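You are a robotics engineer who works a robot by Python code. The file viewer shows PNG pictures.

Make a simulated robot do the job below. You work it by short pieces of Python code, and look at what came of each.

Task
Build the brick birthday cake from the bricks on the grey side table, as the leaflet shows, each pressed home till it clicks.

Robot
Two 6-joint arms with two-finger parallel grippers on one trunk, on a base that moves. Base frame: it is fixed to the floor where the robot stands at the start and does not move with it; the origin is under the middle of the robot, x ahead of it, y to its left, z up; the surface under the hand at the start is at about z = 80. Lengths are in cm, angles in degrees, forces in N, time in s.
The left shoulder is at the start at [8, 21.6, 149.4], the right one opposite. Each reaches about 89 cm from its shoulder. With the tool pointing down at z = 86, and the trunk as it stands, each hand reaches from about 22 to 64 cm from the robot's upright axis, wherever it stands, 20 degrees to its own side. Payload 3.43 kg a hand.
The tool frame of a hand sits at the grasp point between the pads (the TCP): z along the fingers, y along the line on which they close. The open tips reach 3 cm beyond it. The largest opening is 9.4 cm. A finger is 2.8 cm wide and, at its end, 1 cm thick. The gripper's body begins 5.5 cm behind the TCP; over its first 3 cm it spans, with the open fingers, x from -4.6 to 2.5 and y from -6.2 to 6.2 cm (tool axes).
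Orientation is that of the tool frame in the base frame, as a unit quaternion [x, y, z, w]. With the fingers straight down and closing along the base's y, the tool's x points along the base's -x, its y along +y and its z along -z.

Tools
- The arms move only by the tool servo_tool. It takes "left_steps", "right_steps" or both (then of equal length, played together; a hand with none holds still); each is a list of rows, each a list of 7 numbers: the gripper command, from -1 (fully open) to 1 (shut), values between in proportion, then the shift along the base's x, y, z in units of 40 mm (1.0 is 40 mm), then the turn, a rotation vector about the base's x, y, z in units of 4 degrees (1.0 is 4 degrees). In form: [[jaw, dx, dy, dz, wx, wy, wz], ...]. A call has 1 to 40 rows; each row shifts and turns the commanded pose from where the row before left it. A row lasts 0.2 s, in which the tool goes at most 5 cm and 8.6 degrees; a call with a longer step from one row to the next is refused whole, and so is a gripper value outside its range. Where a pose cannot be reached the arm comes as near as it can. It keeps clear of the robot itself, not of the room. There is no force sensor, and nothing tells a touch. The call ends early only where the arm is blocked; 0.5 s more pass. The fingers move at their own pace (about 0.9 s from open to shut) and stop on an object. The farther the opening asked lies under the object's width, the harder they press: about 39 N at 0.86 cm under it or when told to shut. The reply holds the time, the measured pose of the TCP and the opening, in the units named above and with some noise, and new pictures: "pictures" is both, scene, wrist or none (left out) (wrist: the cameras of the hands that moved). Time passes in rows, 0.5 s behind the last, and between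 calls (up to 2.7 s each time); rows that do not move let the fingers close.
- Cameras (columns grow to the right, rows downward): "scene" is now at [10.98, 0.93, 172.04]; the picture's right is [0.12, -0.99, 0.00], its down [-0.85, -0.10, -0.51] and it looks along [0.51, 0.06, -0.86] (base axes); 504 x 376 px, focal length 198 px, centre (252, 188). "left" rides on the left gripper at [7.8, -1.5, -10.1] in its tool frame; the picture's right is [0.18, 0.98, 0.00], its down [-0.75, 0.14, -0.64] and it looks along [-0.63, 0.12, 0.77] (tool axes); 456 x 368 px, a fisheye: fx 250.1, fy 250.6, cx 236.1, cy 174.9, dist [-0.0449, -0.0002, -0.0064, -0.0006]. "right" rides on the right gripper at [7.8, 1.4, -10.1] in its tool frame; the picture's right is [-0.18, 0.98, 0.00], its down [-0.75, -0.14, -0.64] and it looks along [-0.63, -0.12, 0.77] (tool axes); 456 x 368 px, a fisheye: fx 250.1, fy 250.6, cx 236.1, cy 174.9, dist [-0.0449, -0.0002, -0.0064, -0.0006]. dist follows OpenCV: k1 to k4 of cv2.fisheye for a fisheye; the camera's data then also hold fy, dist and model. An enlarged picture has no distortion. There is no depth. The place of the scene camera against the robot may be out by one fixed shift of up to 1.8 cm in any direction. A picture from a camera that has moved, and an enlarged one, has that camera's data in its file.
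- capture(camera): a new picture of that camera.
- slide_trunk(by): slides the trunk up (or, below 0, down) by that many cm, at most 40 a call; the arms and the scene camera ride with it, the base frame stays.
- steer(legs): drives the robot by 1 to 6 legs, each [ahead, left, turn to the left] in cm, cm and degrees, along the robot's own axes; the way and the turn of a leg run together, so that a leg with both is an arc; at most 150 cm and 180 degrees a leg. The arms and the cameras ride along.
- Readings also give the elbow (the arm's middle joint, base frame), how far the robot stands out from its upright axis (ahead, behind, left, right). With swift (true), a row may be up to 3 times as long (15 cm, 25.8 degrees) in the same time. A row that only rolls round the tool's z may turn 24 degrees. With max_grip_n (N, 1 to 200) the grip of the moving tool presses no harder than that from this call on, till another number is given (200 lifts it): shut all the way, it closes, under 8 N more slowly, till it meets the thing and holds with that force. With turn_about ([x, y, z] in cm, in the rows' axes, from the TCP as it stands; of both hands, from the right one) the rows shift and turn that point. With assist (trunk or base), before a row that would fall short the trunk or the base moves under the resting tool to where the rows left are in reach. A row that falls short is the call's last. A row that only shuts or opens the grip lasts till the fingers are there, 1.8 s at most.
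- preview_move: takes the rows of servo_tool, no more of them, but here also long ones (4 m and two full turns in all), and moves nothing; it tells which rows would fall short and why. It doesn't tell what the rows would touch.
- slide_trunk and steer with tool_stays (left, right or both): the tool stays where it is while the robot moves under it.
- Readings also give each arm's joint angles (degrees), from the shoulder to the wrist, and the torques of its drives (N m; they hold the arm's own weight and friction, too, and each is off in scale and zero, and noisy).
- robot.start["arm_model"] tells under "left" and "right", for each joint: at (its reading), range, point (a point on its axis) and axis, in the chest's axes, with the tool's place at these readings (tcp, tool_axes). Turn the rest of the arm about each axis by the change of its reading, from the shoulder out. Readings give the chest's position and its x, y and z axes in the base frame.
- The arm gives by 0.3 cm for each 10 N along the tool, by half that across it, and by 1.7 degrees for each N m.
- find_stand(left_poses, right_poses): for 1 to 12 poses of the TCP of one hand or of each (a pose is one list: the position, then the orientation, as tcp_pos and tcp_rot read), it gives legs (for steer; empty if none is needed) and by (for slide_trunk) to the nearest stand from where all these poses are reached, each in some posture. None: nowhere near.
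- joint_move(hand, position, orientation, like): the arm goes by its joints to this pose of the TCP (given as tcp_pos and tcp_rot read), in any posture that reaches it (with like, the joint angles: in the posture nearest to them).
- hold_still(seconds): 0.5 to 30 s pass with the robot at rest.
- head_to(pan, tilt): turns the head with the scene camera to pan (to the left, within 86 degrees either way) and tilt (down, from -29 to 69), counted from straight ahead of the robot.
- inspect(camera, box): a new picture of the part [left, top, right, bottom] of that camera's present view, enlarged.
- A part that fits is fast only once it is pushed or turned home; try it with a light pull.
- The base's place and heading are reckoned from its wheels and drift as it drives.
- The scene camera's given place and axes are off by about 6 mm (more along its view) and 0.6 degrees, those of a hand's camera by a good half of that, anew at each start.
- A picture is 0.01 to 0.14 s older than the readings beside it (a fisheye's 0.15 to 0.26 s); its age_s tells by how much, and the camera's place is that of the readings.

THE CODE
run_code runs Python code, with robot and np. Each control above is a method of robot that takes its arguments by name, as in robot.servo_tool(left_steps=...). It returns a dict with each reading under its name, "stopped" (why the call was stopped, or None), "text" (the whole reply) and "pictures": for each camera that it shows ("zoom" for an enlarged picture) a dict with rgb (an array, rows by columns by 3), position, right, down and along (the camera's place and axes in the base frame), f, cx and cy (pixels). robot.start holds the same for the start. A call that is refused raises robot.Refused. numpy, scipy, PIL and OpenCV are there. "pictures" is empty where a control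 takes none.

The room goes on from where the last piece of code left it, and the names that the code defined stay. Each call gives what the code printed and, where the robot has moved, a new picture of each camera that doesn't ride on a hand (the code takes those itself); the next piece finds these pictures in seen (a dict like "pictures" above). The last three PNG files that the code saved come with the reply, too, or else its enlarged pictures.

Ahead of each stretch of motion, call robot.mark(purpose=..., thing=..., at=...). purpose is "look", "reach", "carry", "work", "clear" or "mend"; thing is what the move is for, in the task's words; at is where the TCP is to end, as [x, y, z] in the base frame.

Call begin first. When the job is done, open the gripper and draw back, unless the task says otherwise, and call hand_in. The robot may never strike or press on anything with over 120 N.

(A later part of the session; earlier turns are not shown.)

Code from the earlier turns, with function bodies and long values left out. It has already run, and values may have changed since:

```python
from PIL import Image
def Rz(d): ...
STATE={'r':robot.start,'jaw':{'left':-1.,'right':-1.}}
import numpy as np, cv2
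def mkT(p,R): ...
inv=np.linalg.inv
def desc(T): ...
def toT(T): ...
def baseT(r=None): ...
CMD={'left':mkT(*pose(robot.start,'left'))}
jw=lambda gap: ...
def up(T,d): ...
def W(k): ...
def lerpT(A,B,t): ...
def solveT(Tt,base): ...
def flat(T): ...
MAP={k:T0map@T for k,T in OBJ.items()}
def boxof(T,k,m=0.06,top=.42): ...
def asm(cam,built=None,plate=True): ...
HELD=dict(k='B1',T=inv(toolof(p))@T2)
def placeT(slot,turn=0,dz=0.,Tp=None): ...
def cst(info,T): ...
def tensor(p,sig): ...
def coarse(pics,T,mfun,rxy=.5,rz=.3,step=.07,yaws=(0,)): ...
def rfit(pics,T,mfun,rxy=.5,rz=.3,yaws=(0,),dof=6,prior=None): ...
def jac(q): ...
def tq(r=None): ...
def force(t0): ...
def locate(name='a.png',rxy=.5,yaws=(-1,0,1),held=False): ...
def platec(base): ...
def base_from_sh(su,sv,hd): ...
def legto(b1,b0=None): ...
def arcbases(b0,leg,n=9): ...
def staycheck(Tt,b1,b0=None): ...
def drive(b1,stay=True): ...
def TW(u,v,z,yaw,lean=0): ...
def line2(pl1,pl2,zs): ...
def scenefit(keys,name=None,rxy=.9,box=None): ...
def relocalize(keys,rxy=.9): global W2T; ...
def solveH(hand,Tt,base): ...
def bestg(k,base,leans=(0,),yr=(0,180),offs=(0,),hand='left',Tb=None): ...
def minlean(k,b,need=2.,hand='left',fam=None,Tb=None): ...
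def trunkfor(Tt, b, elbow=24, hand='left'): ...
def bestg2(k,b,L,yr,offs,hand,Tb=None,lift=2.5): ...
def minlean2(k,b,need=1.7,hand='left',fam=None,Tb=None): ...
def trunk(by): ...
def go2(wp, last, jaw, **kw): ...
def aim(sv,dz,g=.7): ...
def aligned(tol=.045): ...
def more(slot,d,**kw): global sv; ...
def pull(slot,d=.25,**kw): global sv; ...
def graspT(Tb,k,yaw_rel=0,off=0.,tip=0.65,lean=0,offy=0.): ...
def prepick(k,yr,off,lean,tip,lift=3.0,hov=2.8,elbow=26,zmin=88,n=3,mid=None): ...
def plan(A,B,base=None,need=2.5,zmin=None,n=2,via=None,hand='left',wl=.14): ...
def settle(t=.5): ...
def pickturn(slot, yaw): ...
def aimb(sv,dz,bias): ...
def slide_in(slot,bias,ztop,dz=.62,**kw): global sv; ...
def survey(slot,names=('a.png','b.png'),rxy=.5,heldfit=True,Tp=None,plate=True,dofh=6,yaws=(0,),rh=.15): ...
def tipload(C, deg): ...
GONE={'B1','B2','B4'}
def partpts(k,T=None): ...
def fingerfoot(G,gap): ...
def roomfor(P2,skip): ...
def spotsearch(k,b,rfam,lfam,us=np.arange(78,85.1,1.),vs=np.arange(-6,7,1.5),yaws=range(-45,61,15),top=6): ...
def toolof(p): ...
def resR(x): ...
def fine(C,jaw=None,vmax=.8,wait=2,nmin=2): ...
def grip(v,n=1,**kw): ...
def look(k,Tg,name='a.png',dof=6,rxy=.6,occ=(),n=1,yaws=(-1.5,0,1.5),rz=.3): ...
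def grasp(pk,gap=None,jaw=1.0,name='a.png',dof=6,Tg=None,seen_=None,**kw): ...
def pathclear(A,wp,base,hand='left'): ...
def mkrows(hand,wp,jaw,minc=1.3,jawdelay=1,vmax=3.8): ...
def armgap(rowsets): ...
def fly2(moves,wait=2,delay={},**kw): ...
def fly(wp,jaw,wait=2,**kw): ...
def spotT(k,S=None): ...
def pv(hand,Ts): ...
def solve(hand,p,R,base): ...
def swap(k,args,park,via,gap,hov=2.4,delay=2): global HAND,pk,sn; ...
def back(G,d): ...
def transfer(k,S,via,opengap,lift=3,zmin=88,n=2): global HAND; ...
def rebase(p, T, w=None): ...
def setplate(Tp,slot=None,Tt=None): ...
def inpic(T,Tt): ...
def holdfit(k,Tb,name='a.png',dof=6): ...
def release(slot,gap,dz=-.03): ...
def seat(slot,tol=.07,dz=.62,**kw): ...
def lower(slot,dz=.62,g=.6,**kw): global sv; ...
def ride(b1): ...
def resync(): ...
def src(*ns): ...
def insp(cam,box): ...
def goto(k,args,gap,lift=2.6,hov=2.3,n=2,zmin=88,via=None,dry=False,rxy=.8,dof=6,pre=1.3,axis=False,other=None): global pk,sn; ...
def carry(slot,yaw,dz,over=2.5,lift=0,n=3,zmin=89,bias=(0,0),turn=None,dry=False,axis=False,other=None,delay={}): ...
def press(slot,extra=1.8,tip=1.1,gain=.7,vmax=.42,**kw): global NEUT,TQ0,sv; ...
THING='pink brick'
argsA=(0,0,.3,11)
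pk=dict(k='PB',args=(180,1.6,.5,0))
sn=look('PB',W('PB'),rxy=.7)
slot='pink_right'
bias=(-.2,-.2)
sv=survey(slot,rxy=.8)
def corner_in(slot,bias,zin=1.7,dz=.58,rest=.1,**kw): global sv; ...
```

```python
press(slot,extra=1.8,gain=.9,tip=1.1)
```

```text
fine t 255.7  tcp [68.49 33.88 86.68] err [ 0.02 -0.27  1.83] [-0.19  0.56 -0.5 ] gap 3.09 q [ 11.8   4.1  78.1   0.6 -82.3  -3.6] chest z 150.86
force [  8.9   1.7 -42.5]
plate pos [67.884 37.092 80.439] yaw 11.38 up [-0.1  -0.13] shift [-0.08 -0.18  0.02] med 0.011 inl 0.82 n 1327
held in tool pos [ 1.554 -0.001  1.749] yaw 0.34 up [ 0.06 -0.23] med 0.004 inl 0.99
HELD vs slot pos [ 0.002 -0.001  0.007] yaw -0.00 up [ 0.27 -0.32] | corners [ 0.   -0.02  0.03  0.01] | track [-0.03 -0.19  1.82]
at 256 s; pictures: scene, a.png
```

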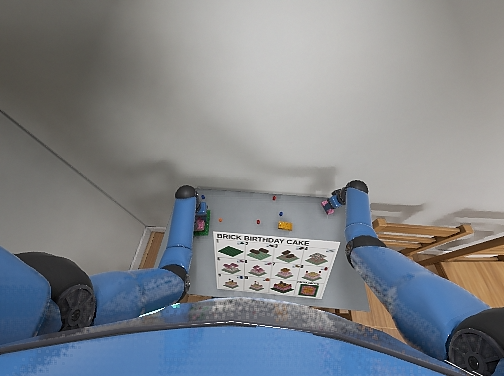

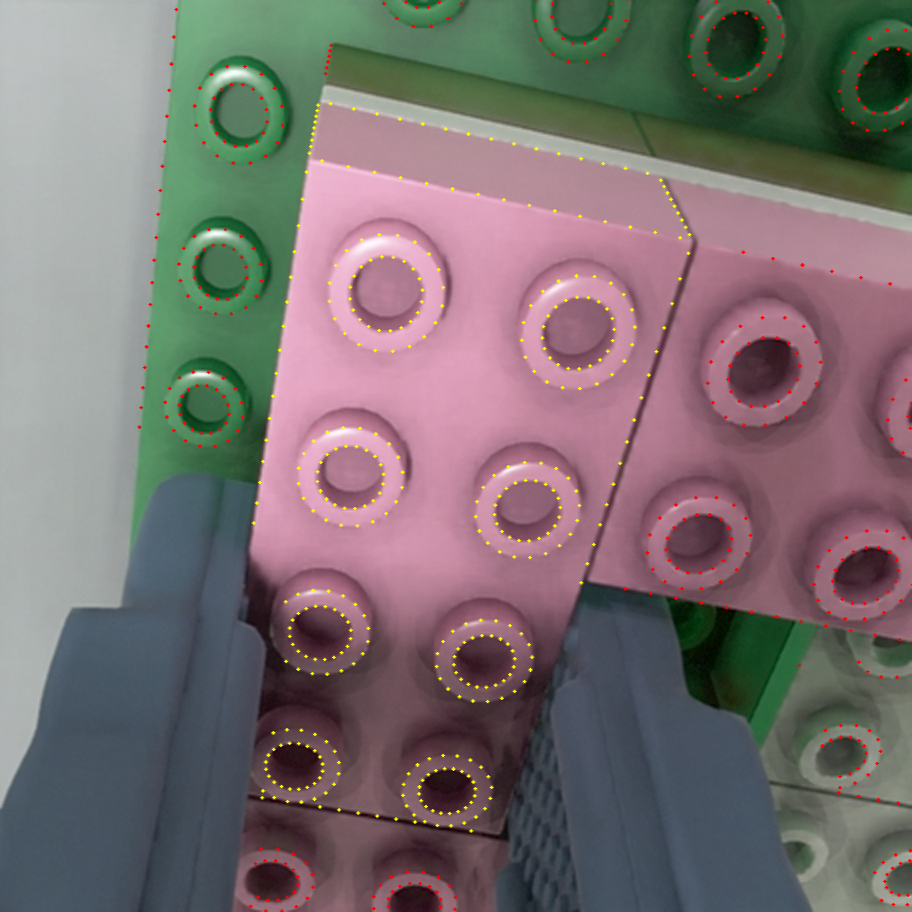

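```python
z0=sv['rel'][2,3]; pull(slot,d=.3)
assert abs(sv['rel'][2,3]-z0)<.05
release(slot,4.2)
HAND='right'; pk=dict(k='PA',args=argsA); sn=look('PA',W('PA'),rxy=1.0,name='b.png'); print('rel to tool',desc(inv(toolof(sn[2]))@sn[0]))
```

```text
fine t 257.2  tcp [68.54 33.97 86.87] err [-0.   -0.2  -0.08] [-0.15  0.04 -0.5 ] gap 3.09 q [ 11.7   3.4  80.    0.5 -83.7  -3.5] chest z 150.6
force [ 2.5  0.6 -2.6]
plate pos [67.739 37.083 80.792] yaw 11.40 up [0.59 0.11] shift [-0.22 -0.19  0.37] med 0.011 inl 0.83 n 1341
held in tool pos [ 1.552 -0.001  1.746] yaw 0.31 up [ 0.   -0.23] med 0.004 inl 0.99
HELD vs slot pos [0.002 0.001 0.013] yaw -0.02 up [ 0.32 -0.3 ] | corners [ 0.   -0.01  0.04  0.02] | track [-0.17 -0.2   0.09]
release t 258.3  tcp [68.37 34.04 86.57] err [-0.17 -0.13 -0.05] [-0.01 -0.17 -0.5 ] gap 4.17 q [ 11.7   3.4  79.5   0.5 -83.   -3.4] chest z 150.6
plate pos [67.919 36.702 80.551] yaw 11.94 up [-0.02 -0.05] shift [-0.05 -0.57  0.13] med 0.011 inl 0.82 n 1264
PA pos [ 86.385 -25.566  81.898] yaw 29.12 up [0.39 0.  ] | shift [0.02 0.16 0.25] med 0.004 inl 0.96 n 422
rel to tool pos [-0.331  0.16   4.455] yaw -179.45 up [-11.15  -0.08]
at 258 s; pictures: scene, a.png, b.png
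```

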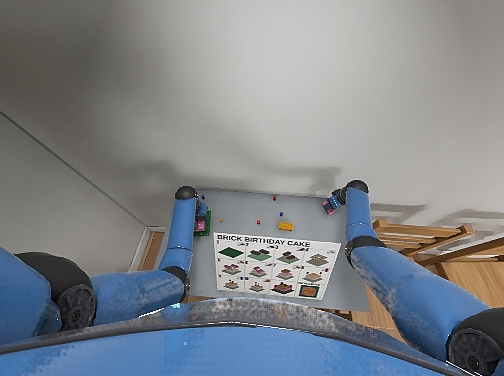

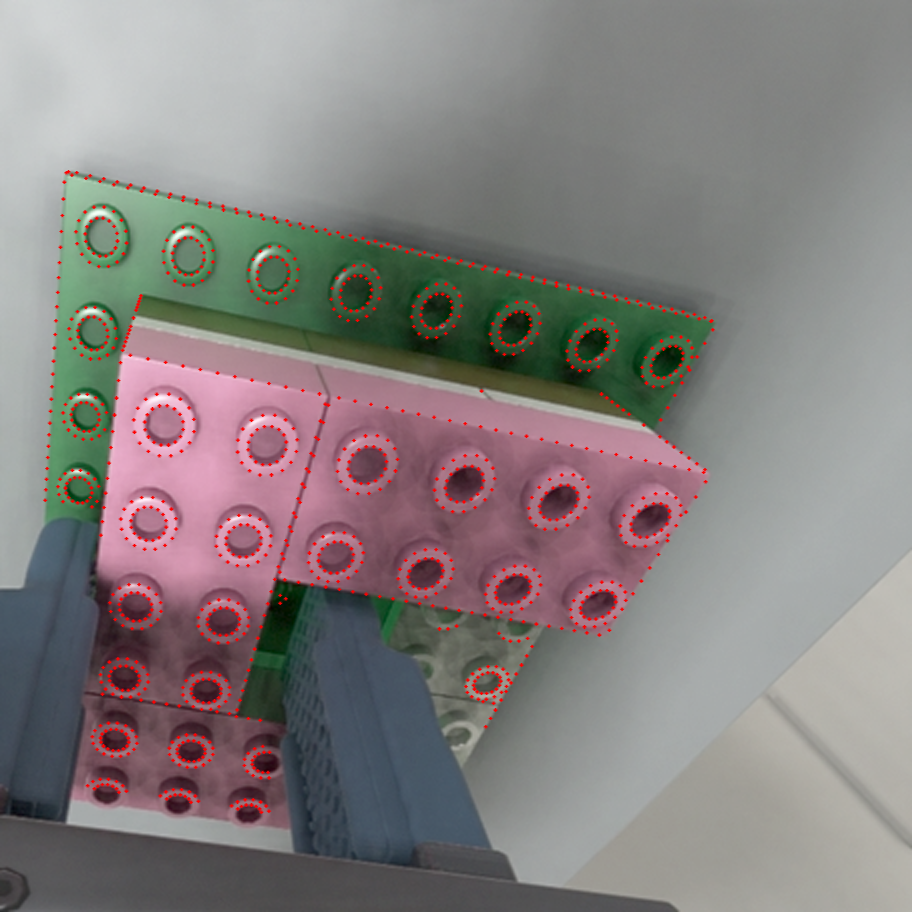

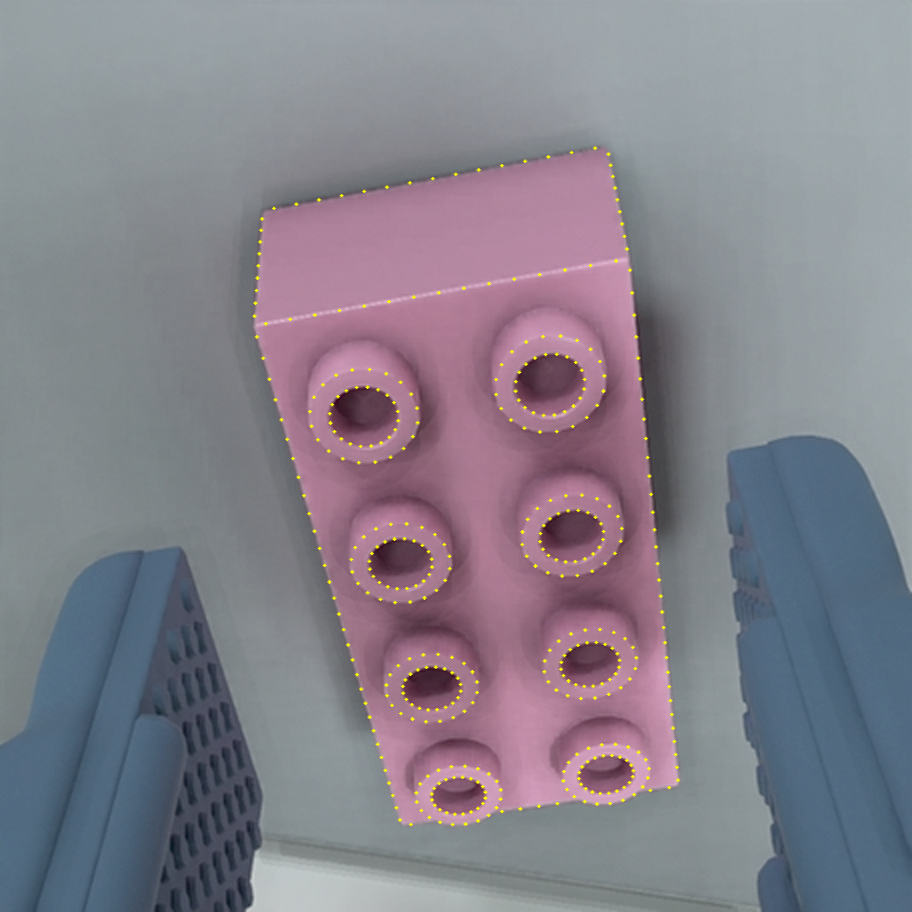

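```python
rel=inv(W('plate'))@CMD['left']; print('left tool in plate',desc(rel))
Lw=up(CMD['left'],1.2); Lw[:3,3]+=W('plate')[:3,:3]@[-rel[0,3]*.5,(-3.2-rel[1,3])*.7,0]; Lw2=up(Lw,2.2)
T,info,p=sn; Tb=rebase(p,T); G=graspT(Tb,'PA',*argsA); print('to go',(G[:3,3]-CMD['right'][:3,3]).round(2))
robot.mark(purpose='reach',thing=THING,at=list(G[:3,3]))
fly2({'left':([Lw,Lw2],STATE['jaw']['left']),'right':([lerpT(CMD['right'],G,.6),G],STATE['jaw']['right'])},wait=1,vmax=1.6)
grip(1.0); settle(); Th=holdfit('PA',Tb)
```

```text
left tool in plate pos [-0.06  -2.738  6.139] yaw -179.74 up [-0.21 -0.41]
to go [ 0.4   0.43 -2.54]
left 5 rows, minclear 5.9
right 4 rows, minclear 2.2
arm gap 31.1
left t 259.8  tcp [68.65 33.58 89.99] err [ 0.01 -0.28 -0.03] [-0.14 -0.07 -0.5 ] gap 4.17 q [ 11.1   2.5  86.7   0.5 -89.4  -2.8] chest z 150.6
right t 259.8  tcp [ 85.72 -25.9   83.52] err [-0.09 -0.06  0.08] [-0.2   0.28 -0.05] gap 4.56 q [ 14.7  29.2  34.8   8.5 -56.  -44.8] chest z 150.6
grip t 260.7  tcp [ 85.75 -25.9   83.55] err [-0.06 -0.06  0.11] [-0.03  0.21 -0.37] gap 3.06 q [ 14.6  29.2  34.8   8.3 -56.  -44.3] chest z 150.6
PA pos [ 86.376 -25.514  81.896] yaw 28.82 up [ 0.19 -0.07] | shift [0.13 0.06 0.03] med 0.004 inl 0.99 n 366
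in tool pos [-0.414 -0.01   1.858] yaw 179.93 up [-10.88  -0.13] gap 3.06 tips above underside 0.59
at 261 s; pictures: scene, a.png
```

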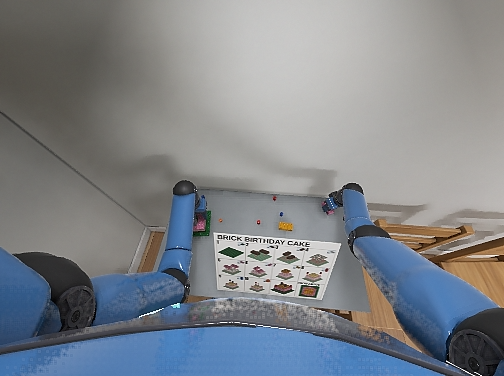

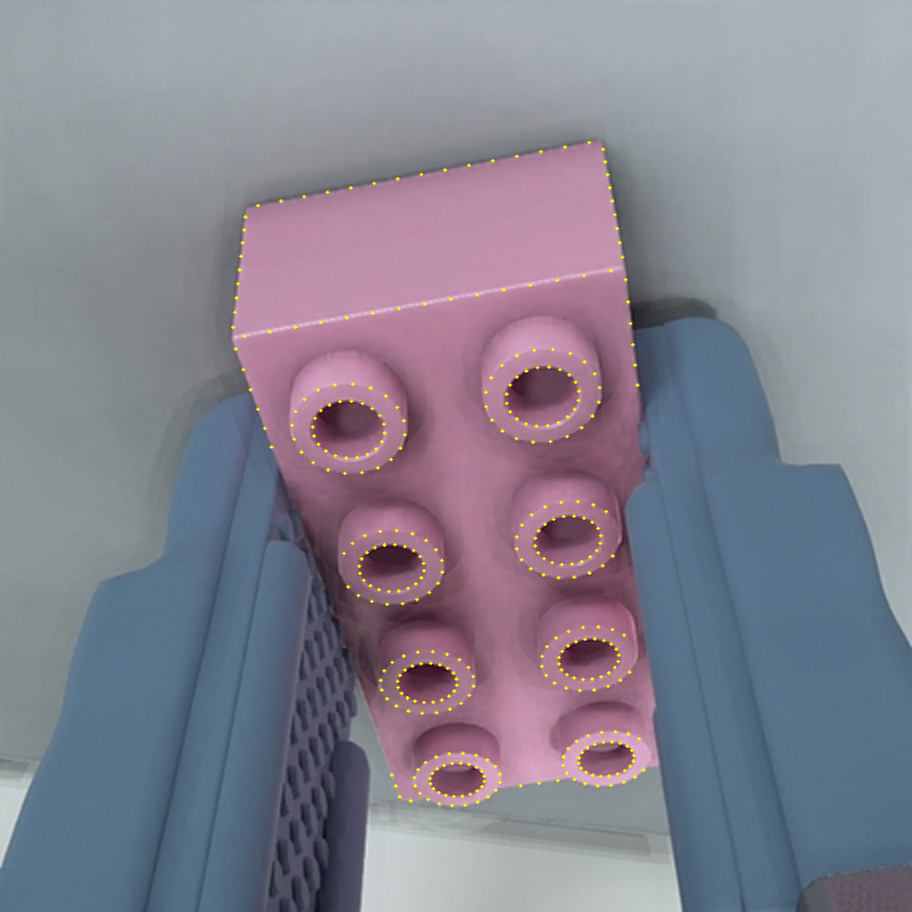

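```python
HAND='left'; Tp2,i2,p2=locate(rxy=.6,name='b.png'); setplate(Tp2,Tt=toolof(p2)); HAND='right'
S=mkT([81,2.8,0],Rz(25))
Th0=CMD['right']@HELD['T']; rel=inv(CMD['right'])@flat(Th0); Gs=spotT('PA',S)@inv(rel); Gs[2,3]=CMD['right'][2,3]
print(desc(toT(Gs)),solveH('right',toT(Gs),baseT()))
L=back(CMD['right'],3)
wp=[L]+plan(L,up(Gs,3.2),hand='right',zmin=88,n=4); print(pathclear(CMD['right'],wp,baseT(),'right'))
for T in wp: print(desc(toT(T)),(toT(T)@HELD['T'])[:3,3].round(1),solveH('right',toT(T),baseT()))
print(solveT(graspT(toT(spotT('PA',S)),'PA',0,-1.6,.5,0),baseT()))
```

```text
plate pos [67.886 36.634 80.437] yaw 11.89 up [ 0.09 -0.04] shift [-0.15 -0.23 -0.05] med 0.011 inl 0.81 n 1527
pos [80.306  2.488 83.396] yaw -155.07 up [9.91 4.61] (array([-28.71 ,  32.952,  27.964,  -0.589, -49.943,   2.727]), np.float64(9.964432410058222), np.float64(3.125949505687677))
(13, np.float64(25.5), np.float64(1.6))
pos [ 82.634 -33.283  86.341] yaw -155.63 up [9.96 4.51] [ 83.3 -33.   84.6] (array([ 14.912,  24.039,  49.528,   7.857, -65.399, -43.432]), np.float64(31.52822288696894), np.float64(2.260574941596225))
pos [ 83.576 -26.534  87.427] yaw -155.60 up [9.18 4.65] [ 84.2 -26.2  85.7] (array([  6.688,  22.502,  54.158,   6.359, -68.289, -34.436]), np.float64(36.15791480679879), np.float64(1.6593299776651578))
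pos [ 83.667 -18.911  87.74 ] yaw -155.47 up [9.01 4.5 ] [ 84.3 -18.6  86. ] (array([ -2.639,  21.575,  56.23 ,   4.624, -68.713, -24.645]), np.float64(38.230375897757746), np.float64(1.5443815802961383))
pos [ 83.409 -11.384  87.709] yaw -155.34 up [9.02 4.39] [ 84.1 -11.1  86. ] (array([-11.8  ,  22.71 ,  54.398,   2.918, -67.426, -15.164]), np.float64(36.39785102601458), np.float64(1.797949970964288))
pos [82.761 -4.06  87.405] yaw -155.20 up [9.21 4.37] [83.4 -3.8 85.7] (array([-20.468,  25.728,  48.936,   1.243, -64.497,  -6.164]), np.float64(30.93551664780547), np.float64(2.4631580019748953))
pos [80.306  2.488 86.596] yaw -155.07 up [9.91 4.61] [81.   2.8 84.9] (array([-28.71 ,  26.809,  45.47 ,  -0.513, -61.305,   2.594]), np.float64(27.4699353596167), np.float64(2.306667422355982))
(array([-21.941,  33.257,  28.144,   0.009, -61.419,  48.326]), np.float64(10.14374118711197), np.float64(4.180630074604242))
at 261 s; pictures: b.png
```

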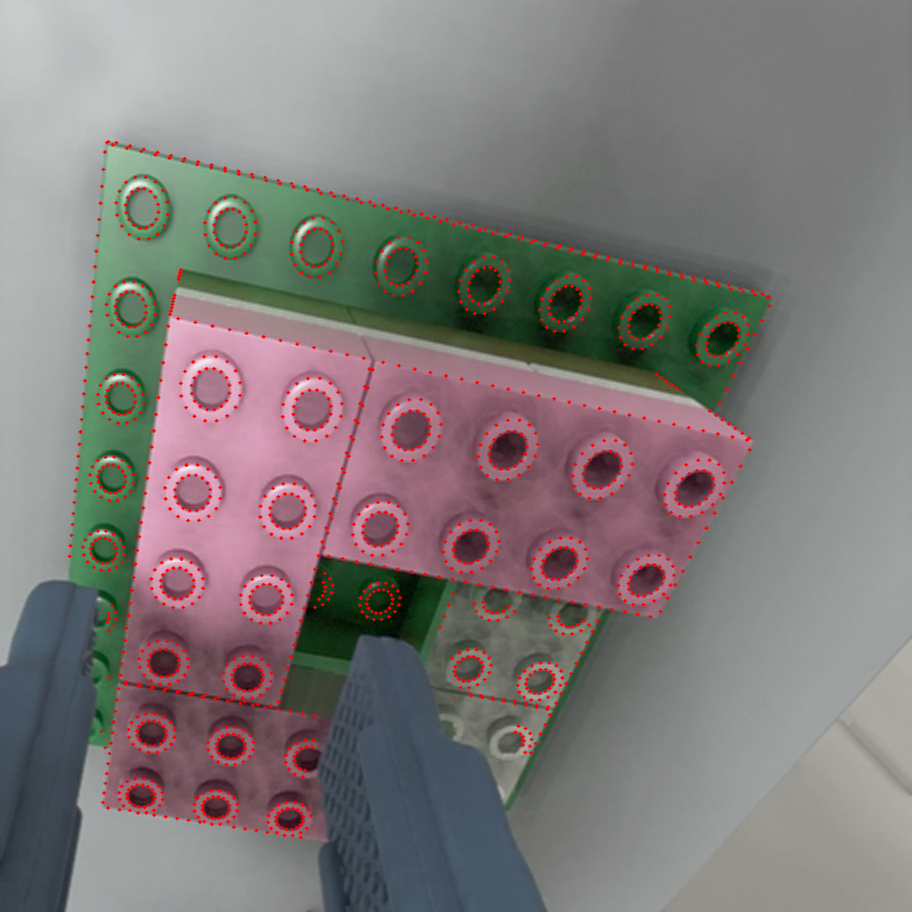

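```python
for u_,l_ in((81.5,3),(81.5,0),(82.5,2),(80.5,-3)):
    via=[TW(u_+.5,-26,87.3,25,l_+2),TW(u_,-16,87.3,25,l_),TW(u_,-5,87.3,25,l_+2)]
    wp=[L]+plan(L,up(Gs,3.2),hand='right',zmin=87.2,via=via); print(u_,l_,pathclear(CMD['right'],wp,baseT(),'right'),[toT(T)[:3,3].round(1) for T in wp],[round(solveH('right',toT(T),baseT())[2],1) for T in wp])
```

```text
81.5 3 (13, np.float64(25.8), np.float64(2.3)) [array([ 82.6, -33.3,  86.3]), array([ 81.9, -31.3,  87.2]), array([ 81.7, -18.9,  87.2]), array([82. , -5.5, 87.2]), array([80.3,  2.5, 86.6])] [np.float64(2.3), np.float64(2.5), np.float64(2.5), np.float64(2.5), np.float64(2.3)]
81.5 0 (13, np.float64(25.6), np.float64(2.3)) [array([ 82.6, -33.3,  86.3]), array([ 81.7, -31. ,  87.2]), array([ 81.5, -19. ,  87.2]), array([81.8, -6.3, 87.3]), array([80.3,  2.5, 86.6])] [np.float64(2.3), np.float64(2.5), np.float64(2.5), np.float64(2.6), np.float64(2.3)]
82.5 2 (13, np.float64(25.7), np.float64(2.3)) [array([ 82.6, -33.3,  86.3]), array([ 81.8, -31.2,  87.2]), array([ 81.6, -19. ,  87.2]), array([81.9, -5.8, 87.2]), array([80.3,  2.5, 86.6])] [np.float64(2.3), np.float64(2.5), np.float64(2.5), np.float64(2.5), np.float64(2.3)]
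80.5 -3 (14, np.float64(25.4), np.float64(2.3)) [array([ 82.6, -33.3,  86.3]), array([ 81.2, -30.7,  87.2]), array([ 80.7, -19.1,  87.2]), array([80.7, -6.5, 87.3]), array([80.3,  2.5, 86.6])] [np.float64(2.3), np.float64(2.5), np.float64(2.7), np.float64(3.2), np.float64(2.3)]
at 261 s; pictures: none, as the robot has not moved
```

```python
via=[TW(82,-26,87.4,25,2),TW(81.5,-16,87.4,25,0),TW(81.5,-5,87.4,25,2)]
transfer('PA',S,via,4.4,lift=3,zmin=87.4)
print(desc(MAP['PA']))
# parking pose for the right hand, good for a trunk 6 cm lower and a base 4 cm farther back
b=baseT()
for park in (TW(70,-40,97,0,0),TW(68,-42,97,-10,0),TW(74,-40,97,0,0)):
    Pt=toT(park); print(solveH('right',Pt,b),solveH('right',up(Pt,-6),b[:3]+[b[3]-6])[1:])
```

```text
[array([ 82.6, -33.3,  86.3]), array([ 81.7, -31. ,  87.4]), array([ 81.5, -19. ,  87.4]), array([81.8, -6.3, 87.4]), array([80.3,  2.5, 86.6])] (array([-28.71 ,  32.952,  27.964,  -0.589, -49.943,   2.727]), np.float64(9.964432410058222), np.float64(3.125949505687677))
right 14 rows, minclear 2.4
arm gap 16.3
right t 264.5  tcp [79.8   9.31 84.04] err [-0.22 -0.02  0.15] [ 0.06  0.1  -0.35] gap 3.06 q [-28.8  30.5  33.6  -0.6 -53.2   3.1] chest z 150.6
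PA pos [80.579  9.799 82.499] yaw 29.38 up [ 0.11 -0.22] | shift [-0.01 -0.    0.01] med 0.004 inl 0.98 n 367
still in tool pos [-0.41  -0.011  1.846] yaw 179.96 up [-10.97  -0.24]
fine t 265.2  tcp [79.77  9.28 83.41] err [-0.25 -0.05 -0.03] [ 0.06  0.1  -0.35] gap 3.06 q [-28.8  31.8  30.2  -0.6 -51.2   3.1] chest z 150.6
grip t 266.0  tcp [79.82  9.3  83.4 ] err [-0.2  -0.03 -0.04] [ 0.06  0.1  -0.35] gap 4.35 q [-28.8  32.   29.8  -0.6 -50.9   3.1] chest z 150.6
pos [80.9    2.905 81.606] yaw 24.63 up [0. 0.]
(array([  25.399,    8.573,   92.017,   -0.003, -100.601,  -26.791]), np.float64(14.399239093391799), np.float64(6.11931890405604)) (np.float64(14.399239093391799), np.float64(2.917700111634881))
(array([  29.234,    7.309,   93.624,   -0.004, -100.944,  -20.626]), np.float64(14.056093547104425), np.float64(7.207904258172614)) (np.float64(14.056093547104425), np.float64(4.367155657499402))
(array([ 23.081,  14.425,  84.176,  -0.003, -98.612, -24.472]), np.float64(16.387973268540733), np.float64(5.304119214251825)) (np.float64(16.387973268540733), np.float64(1.6938002101777174))
at 266 s; pictures: scene, b.png
```

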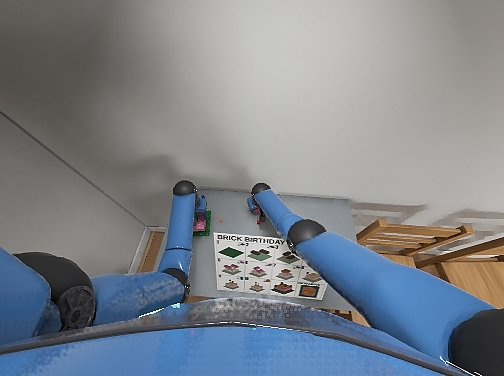

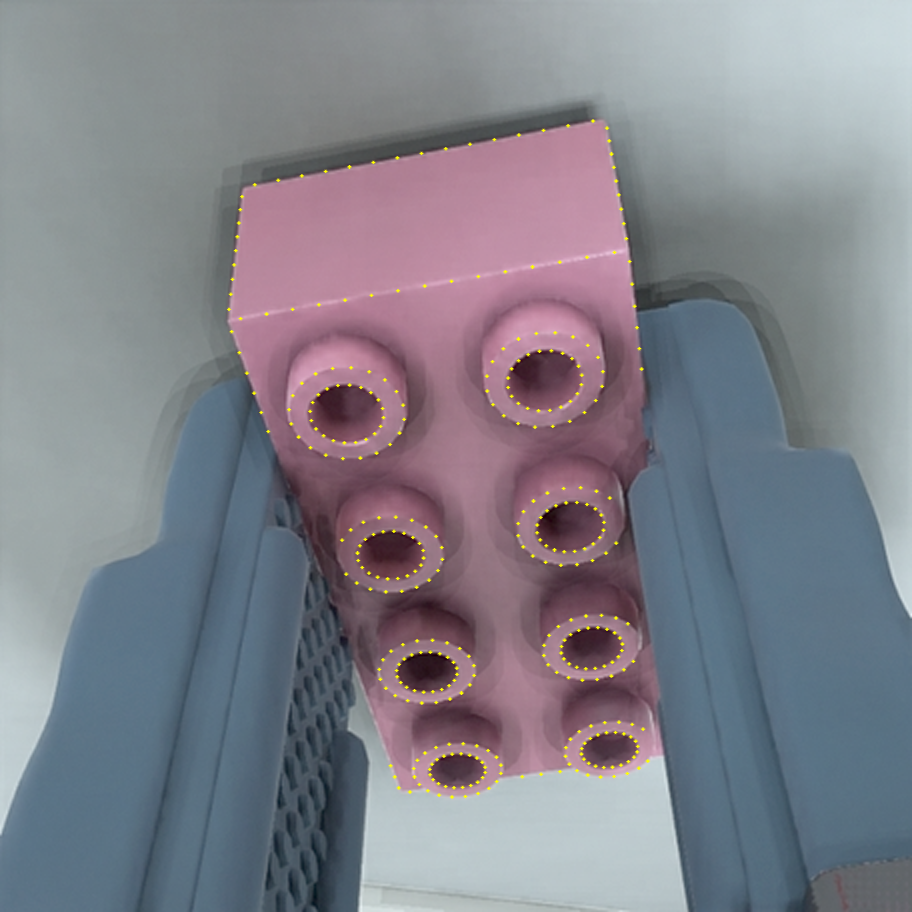

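```python
park=TW(68,-42,96,0,0)
L=back(CMD['right'],3); via=[TW(81.5,-6,88,22,2),TW(80.5,-18,89.5,15,0),TW(77,-31,93,8,0)]
wr=[L]+plan(L,park,hand='right',zmin=87.5,via=via); print(pathclear(CMD['right'],wr,baseT(),'right'),[toT(T)[:3,3].round(1) for T in wr])
HAND='left'; pk=dict(k='PA',args=(0,-1.62,.52,0)); G=graspT(W('PA'),'PA',*pk['args']); print(solveT(toT(G),baseT()),solveT(toT(up(G,2.4)),baseT()))
wl=plan(CMD['left'],up(G,3.6),n=2,zmin=89.3)+[up(G,2.4)]; print(pathclear(CMD['left'],wl,baseT()),[toT(T)[:3,3].round(1) for T in wl])
robot.mark(purpose='reach',thing=THING,at=list(G[:3,3]))
fly2({'right':(wr,STATE['jaw']['right']),'left':(wl,jw(4.6))},delay={'left':5})
sn=look('PA',W('PA'),rxy=.7); print('rel to tool',desc(inv(toolof(sn[2]))@sn[0]))
```

```text
(17, np.float64(15.8), np.float64(2.1)) [array([79.8,  2.2, 86.3]), array([82. , -5.3, 88.5]), array([ 81.9, -17.6,  90.5]), array([ 78.2, -30.8,  93.9]), array([ 68., -42.,  96.])]
(array([-21.898,  32.461,  29.674,   0.009, -62.153,  47.908]), np.float64(11.673501612932895), np.float64(3.8695775276683033)) (array([-21.898,  27.768,  42.985,   0.008, -70.771,  47.91 ]), np.float64(24.984879175520852), np.float64(2.86742518434777))
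(10, np.float64(24.8), np.float64(2.4)) [array([77.7, 21. , 91.2]), array([81.2, 12.6, 90.6]), array([79.4,  2.2, 87. ]), array([79.4,  2.2, 85.8])]
right 16 rows, minclear 2.0
left 11 rows, minclear 2.4
arm gap 16.3
right t 269.8  tcp [ 71.22 -36.18  96.07] err [-0.23 -0.16  0.03] [ 0.   -0.11 -0.17] gap 4.35 q [ 29.8   7.   92.2   0.2 -99.1 -30.9] chest z 150.6
left t 269.8  tcp [79.16  8.86 85.66] err [-0.01 -0.14 -0.18] [-0.03  0.11 -0.42] gap 4.57 q [-22.1  28.   42.3   0.1 -70.3  47.6] chest z 150.6
PA pos [80.581  9.617 81.709] yaw 29.64 up [0.17 0.02] | shift [ 0.   -0.18  0.06] med 0.004 inl 1.00 n 431
rel to tool pos [-1.548  0.003  3.906] yaw 179.39 up [-0.07 -0.1 ]
at 270 s; pictures: scene, a.png
```

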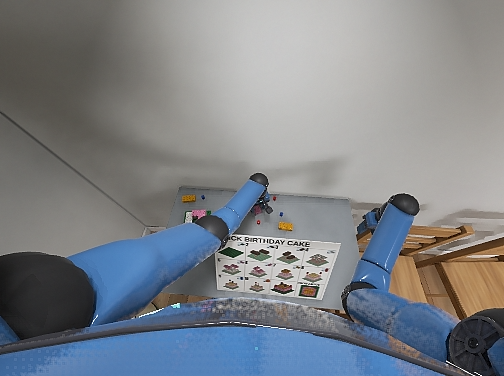

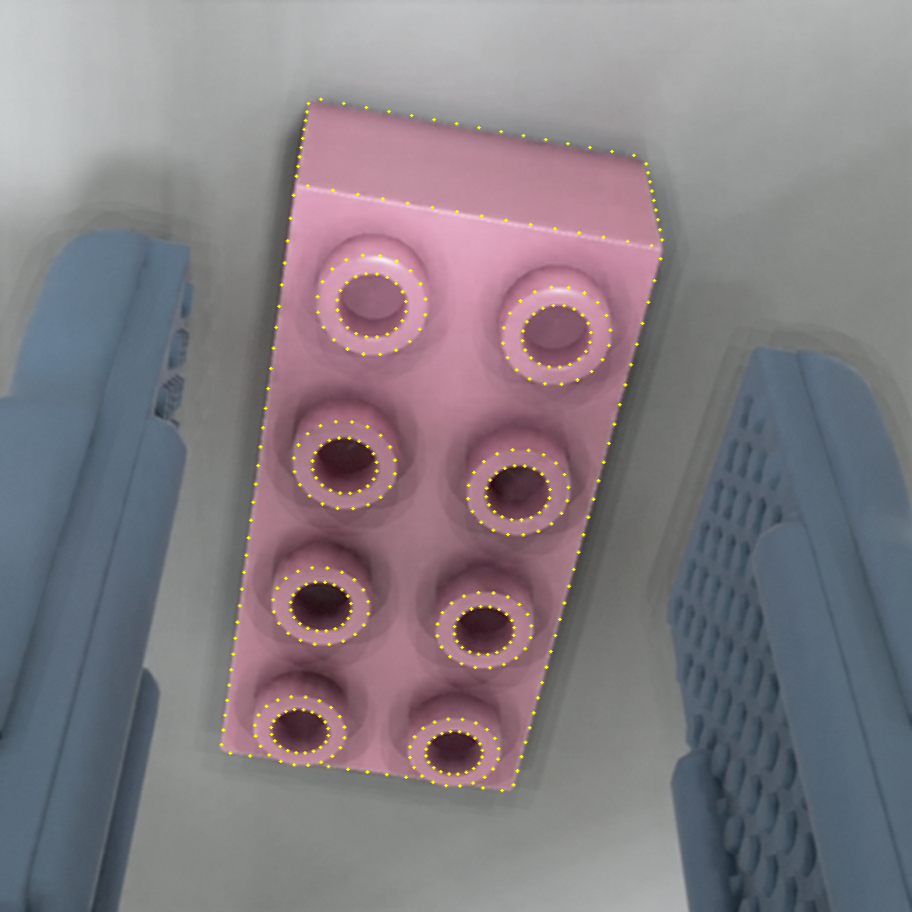

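```python
Th=grasp(pk,seen_=sn)
```

```text
to go [-0.05 -0.05 -2.12]
fine t 271.0  tcp [78.96  8.89 83.7 ] err [-0.15 -0.06 -0.02] [-0.11 -0.03 -0.09] gap 4.57 q [-22.2  31.5  32.    0.1 -63.5  48.2] chest z 150.6
grip t 272.0  tcp [79.01  8.86 83.67] err [-0.1  -0.09 -0.05] [-0.03  0.11 -0.2 ] gap 3.0 q [-22.2  31.7  31.5   0.1 -63.3  48.2] chest z 150.6
PA pos [80.465  9.45  81.794] yaw 29.57 up [ 0.23 -0.06] | shift [ 0.02  0.01 -0.1 ] med 0.004 inl 0.98 n 299
in tool pos [-1.642  0.003  1.885] yaw 179.86 up [-0.03 -0.1 ] gap 3.0 tips above underside 0.62
at 273 s; pictures: scene, a.png
```

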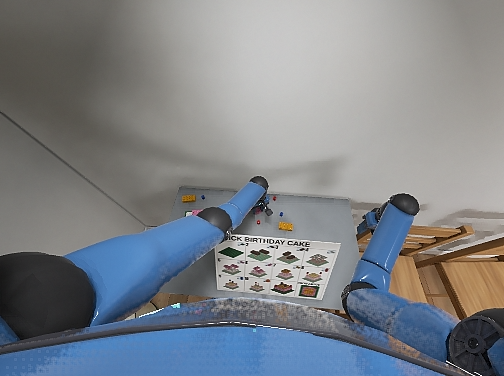

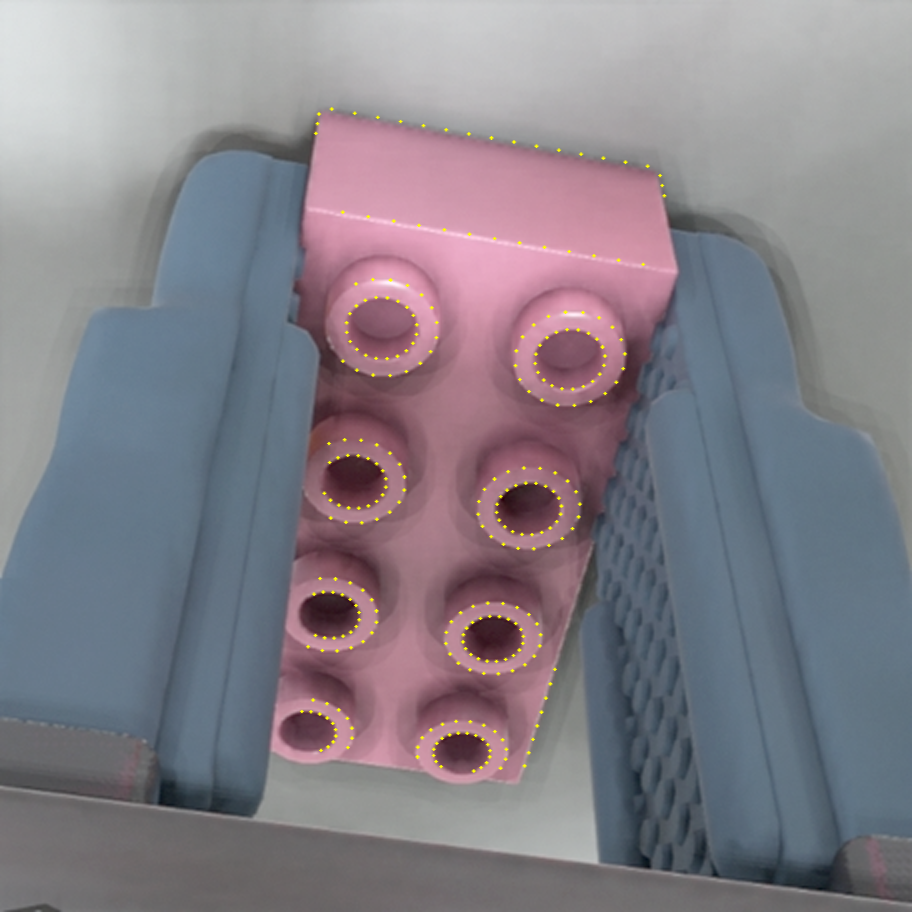

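```python
GONE.add('PA'); slot='pink_left'; bias=(.2,.2)
carry(slot,5,2.75,over=.7,lift=2.8,n=2,zmin=90.2,bias=bias)
sv=survey(slot,rxy=.8); print(sv['ok'])
```

```text
path (13, np.float64(23.1), np.float64(2.5)) [array([79.4,  2.2, 86.5]), array([81.4, 13.6, 90.2]), array([76.5, 24.2, 90.5]), array([70.2, 34.3, 90.2]), array([70.2, 34.3, 89.5])] tool at plate [0.16 3.4  9.11]
left 13 rows, minclear 2.5
arm gap 29.0
left t 275.6  tcp [67.26 40.32 89.58] err [-0.1   0.09  0.  ] [ 0.22 -0.05  0.18] gap 3.0 q [ 21.    3.9  84.2   0.  -87.9 -12.4] chest z 150.6
plate pos [67.909 36.681 80.392] yaw 11.86 up [-0.41 -0.04] shift [ 0.   -0.18 -0.07] med 0.008 inl 0.87 n 1398
held in tool pos [-1.705  0.011  1.959] yaw 179.89 up [0.37 0.01] med 0.005 inl 0.97
HELD vs slot pos [0.205 0.363 2.658] yaw 0.16 up [-0.14 -0.06] | corners [2.67 2.66 2.65 2.65] | track [-0.14 -0.06 -0.08]
True
at 276 s; pictures: scene, a.png, b.png
```

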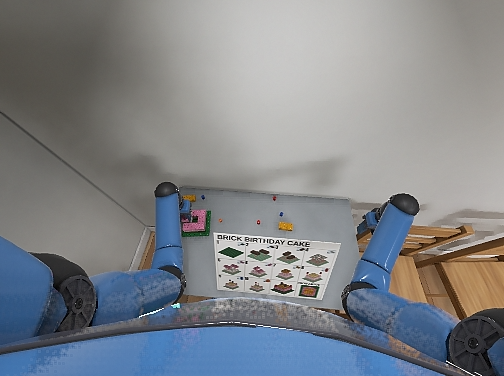

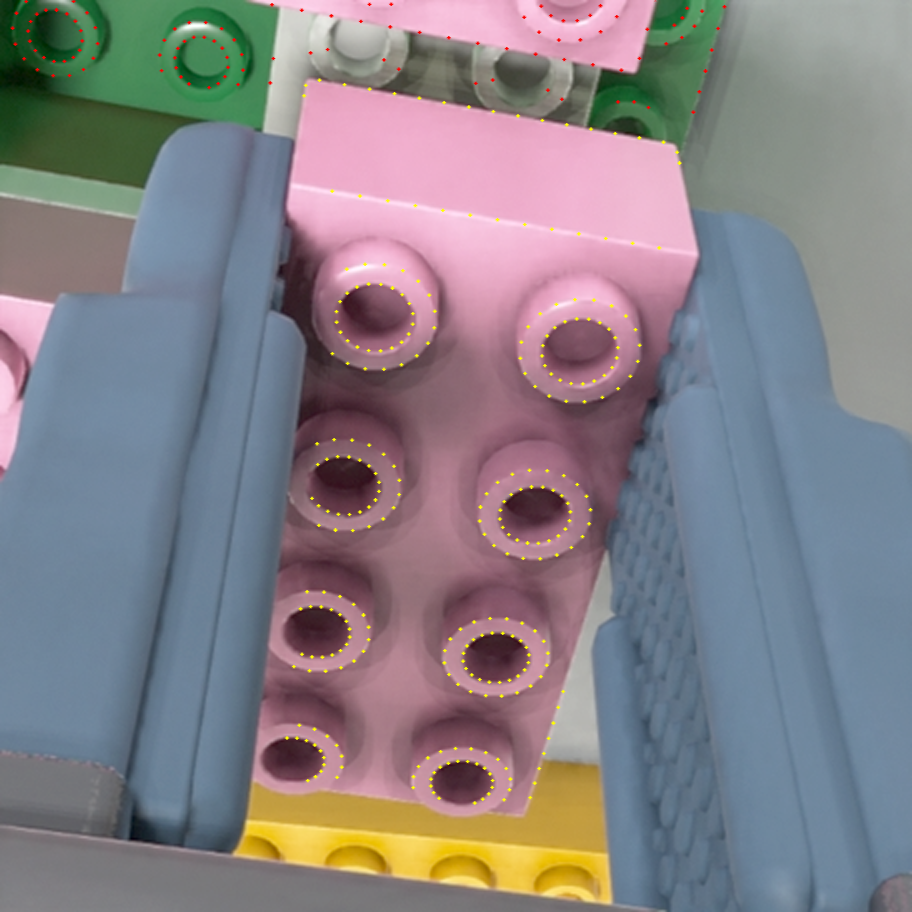

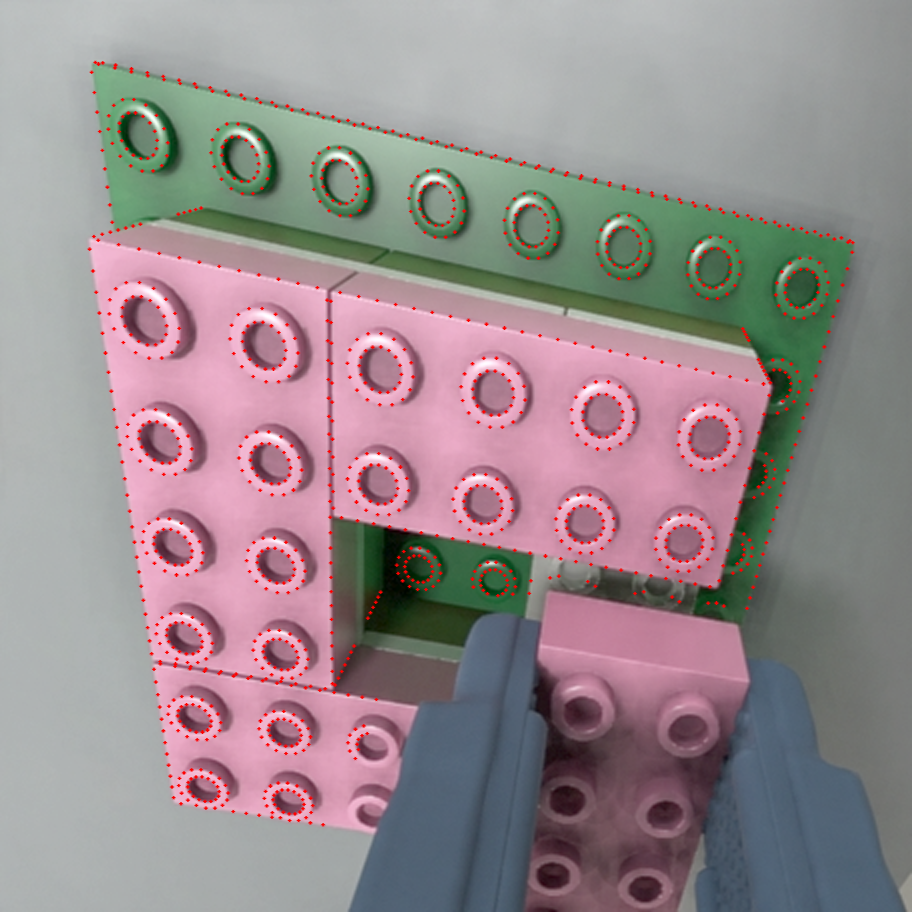

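```python
setplate(sv['Tp'],slot); corner_in(slot,(.22,.22),zin=1.68,dz=.58,rest=.12); aligned(.06)
```

```text
fine t 277.3  tcp [67.25 39.87 87.48] err [-0.02 -0.   -0.02] [ 0.16 -0.15 -0.11] gap 3.0 q [ 20.4   4.1  80.3   0.  -84.2 -12.2] chest z 150.6
plate pos [67.943 36.615 80.449] yaw 11.92 up [-0.07  0.06] shift [-0.07 -0.12 -0.04] med 0.008 inl 0.88 n 1323
held in tool pos [-1.682  0.002  1.931] yaw -180.00 up [0.24 0.43] med 0.005 inl 0.98
HELD vs slot pos [ 0.01  -0.035  0.647] yaw -0.37 up [-0.39  0.36] | corners [0.66 0.68 0.61 0.63] | track [-0.06 -0.16 -0.  ]
stud errors [0.066 0.039]
at 277 s; pictures: scene, a.png
```

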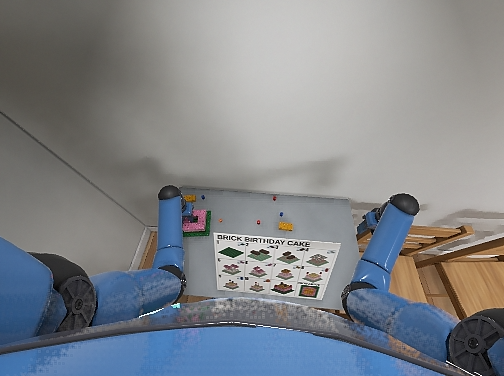

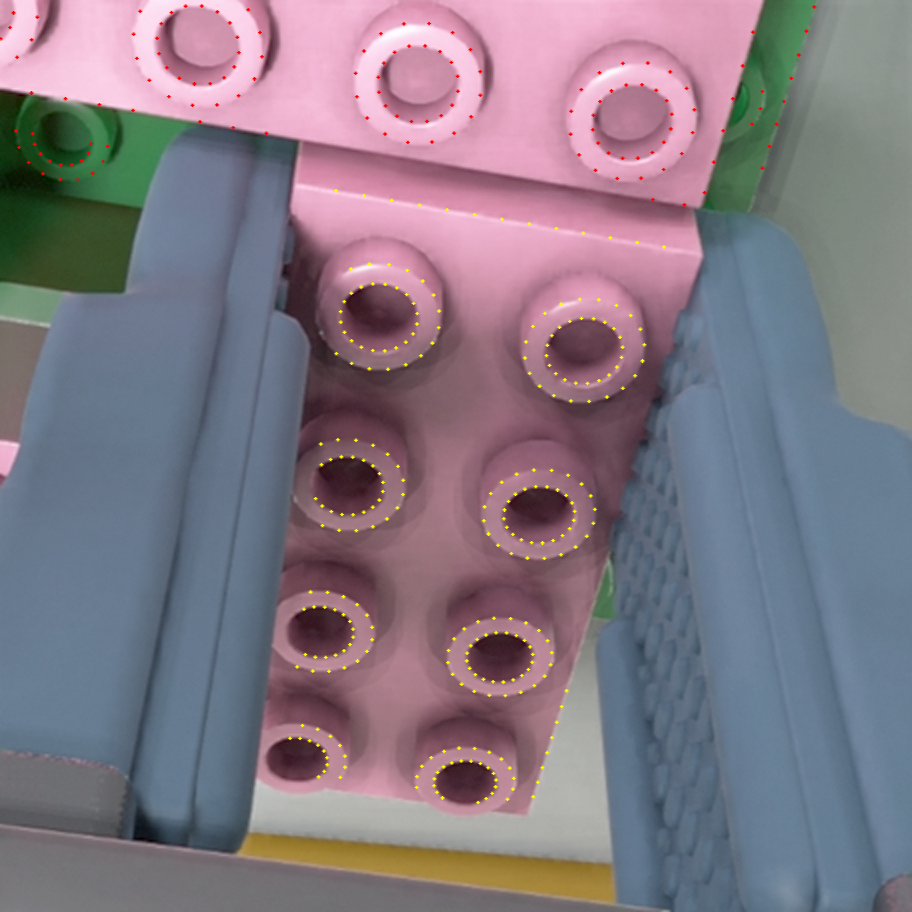

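```python
press(slot,extra=1.8,gain=.4,tip=.9)
```

```text
fine t 279.0  tcp [67.18 39.8  86.8 ] err [-0.13 -0.1   1.75] [ 0.44 -0.79  0.11] gap 3.01 q [ 20.4   5.4  76.9  -0.1 -82.7 -12.1] chest z 150.72
force [ 10.3  -0.8 -40.3]
plate pos [67.769 36.724 80.378] yaw 11.47 up [-0.01  0.09] shift [-0.23 -0.06 -0.07] med 0.008 inl 0.89 n 1266
held in tool pos [-1.704  0.004  1.932] yaw -179.94 up [0.46 0.2 ] med 0.005 inl 0.99
HELD vs slot pos [ 0.009 -0.011  0.015] yaw 0.14 up [-0.34  0.03] | corners [ 0.03  0.03 -0.   -0.  ] | track [-0.27 -0.07  1.75]
at 279 s; pictures: scene, a.png
```

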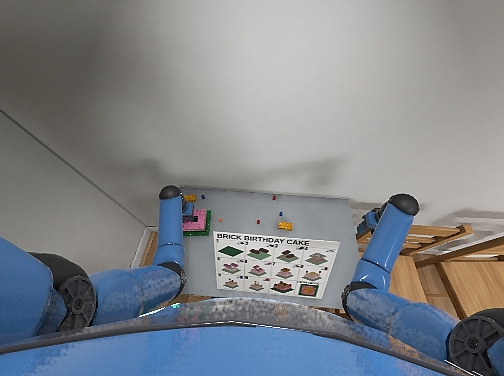

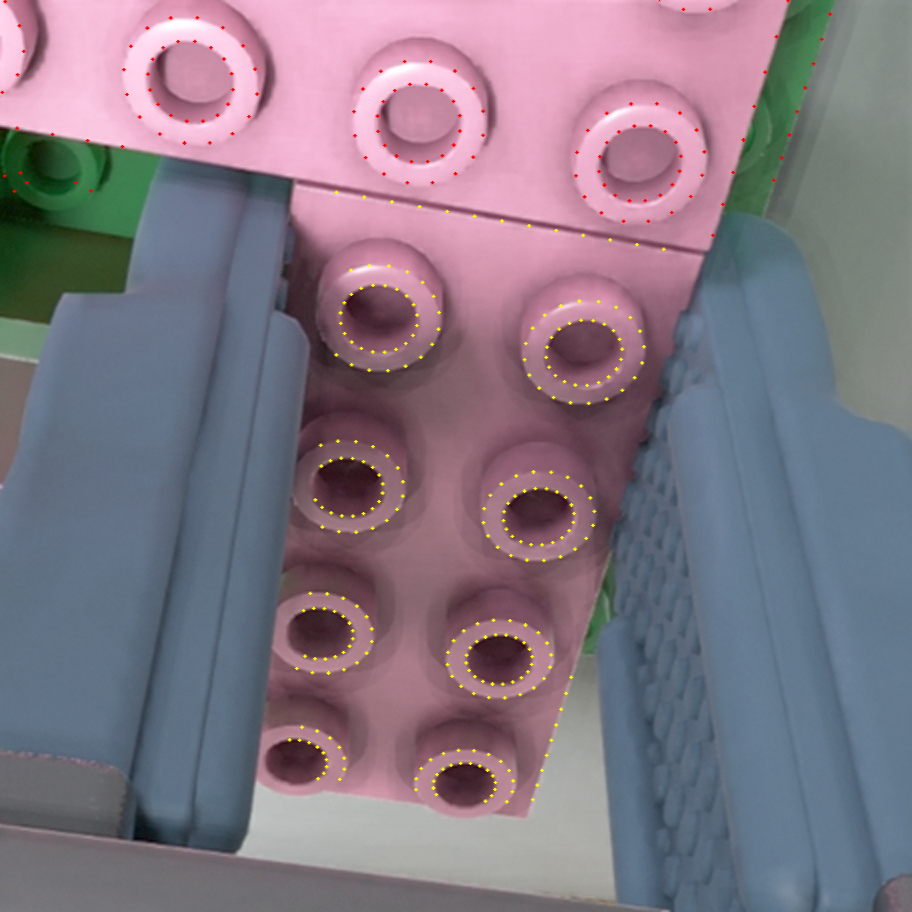

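```python
z0=sv['rel'][2,3]; pull(slot,d=.3)
assert abs(sv['rel'][2,3]-z0)<.06
release(slot,4.2,dz=-.1)
print('left tool in plate',desc(inv(W('plate'))@CMD['left']))
res=scenefit(['OL','bL','OH'],rxy=1.5)
for k in res: print(k,desc(toT(res[k])))
r=robot.inspect(camera='scene',box=[170,185,230,245]); Image.fromarray(r['pictures']['zoom']['rgb']).save('b.png')
```

```text
fine t 280.3  tcp [67.13 39.82 87.21] err [-0.12 -0.07  0.06] [-0.09  0.06  0.11] gap 3.01 q [ 20.6   4.4  79.2   0.2 -83.9 -12.3] chest z 150.62
force [ 2.   0.6 -2.4]
plate pos [67.887 36.644 80.774] yaw 11.57 up [-0.09  0.34] shift [-0.11 -0.14  0.32] med 0.008 inl 0.89 n 1276
held in tool pos [-1.706  0.006  1.934] yaw -179.91 up [0.54 0.24] med 0.004 inl 0.99
HELD vs slot pos [ 0.013 -0.01   0.007] yaw 0.06 up [-0.35  0.18] | corners [ 0.02  0.03 -0.02 -0.01] | track [-0.1  -0.11  0.03]
release t 281.4  tcp [67.14 39.77 86.66] err [-0.11 -0.12 -0.09] [0.01 0.19 0.11] gap 4.25 q [ 20.4   4.7  78.2   0.1 -83.1 -12.1] chest z 150.67
plate pos [67.881 36.514 80.373] yaw 11.68 up [ 0.02 -0.05] shift [-0.12 -0.27 -0.08] med 0.009 inl 0.88 n 1395
left tool in plate pos [-0.068  3.193  6.312] yaw 179.91 up [-0.06 -0.14]
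OL shift [-0.12  0.09  0.  ] dyaw 3.48 med 0.019
bL shift [-0.08 -0.    0.  ] dyaw 0.00 med 0.021
OH shift [-0.07  0.01  0.  ] dyaw -0.02 med 0.018
OL pos [82.884 37.597 81.606] yaw 100.48 up [0. 0.]
bL pos [84.353 30.574 81.606] yaw -5.58 up [0. 0.]
OH pos [ 72.054 -11.818  81.606] yaw -94.47 up [0. 0.]
at 281 s; pictures: scene, a.png, b.png
```

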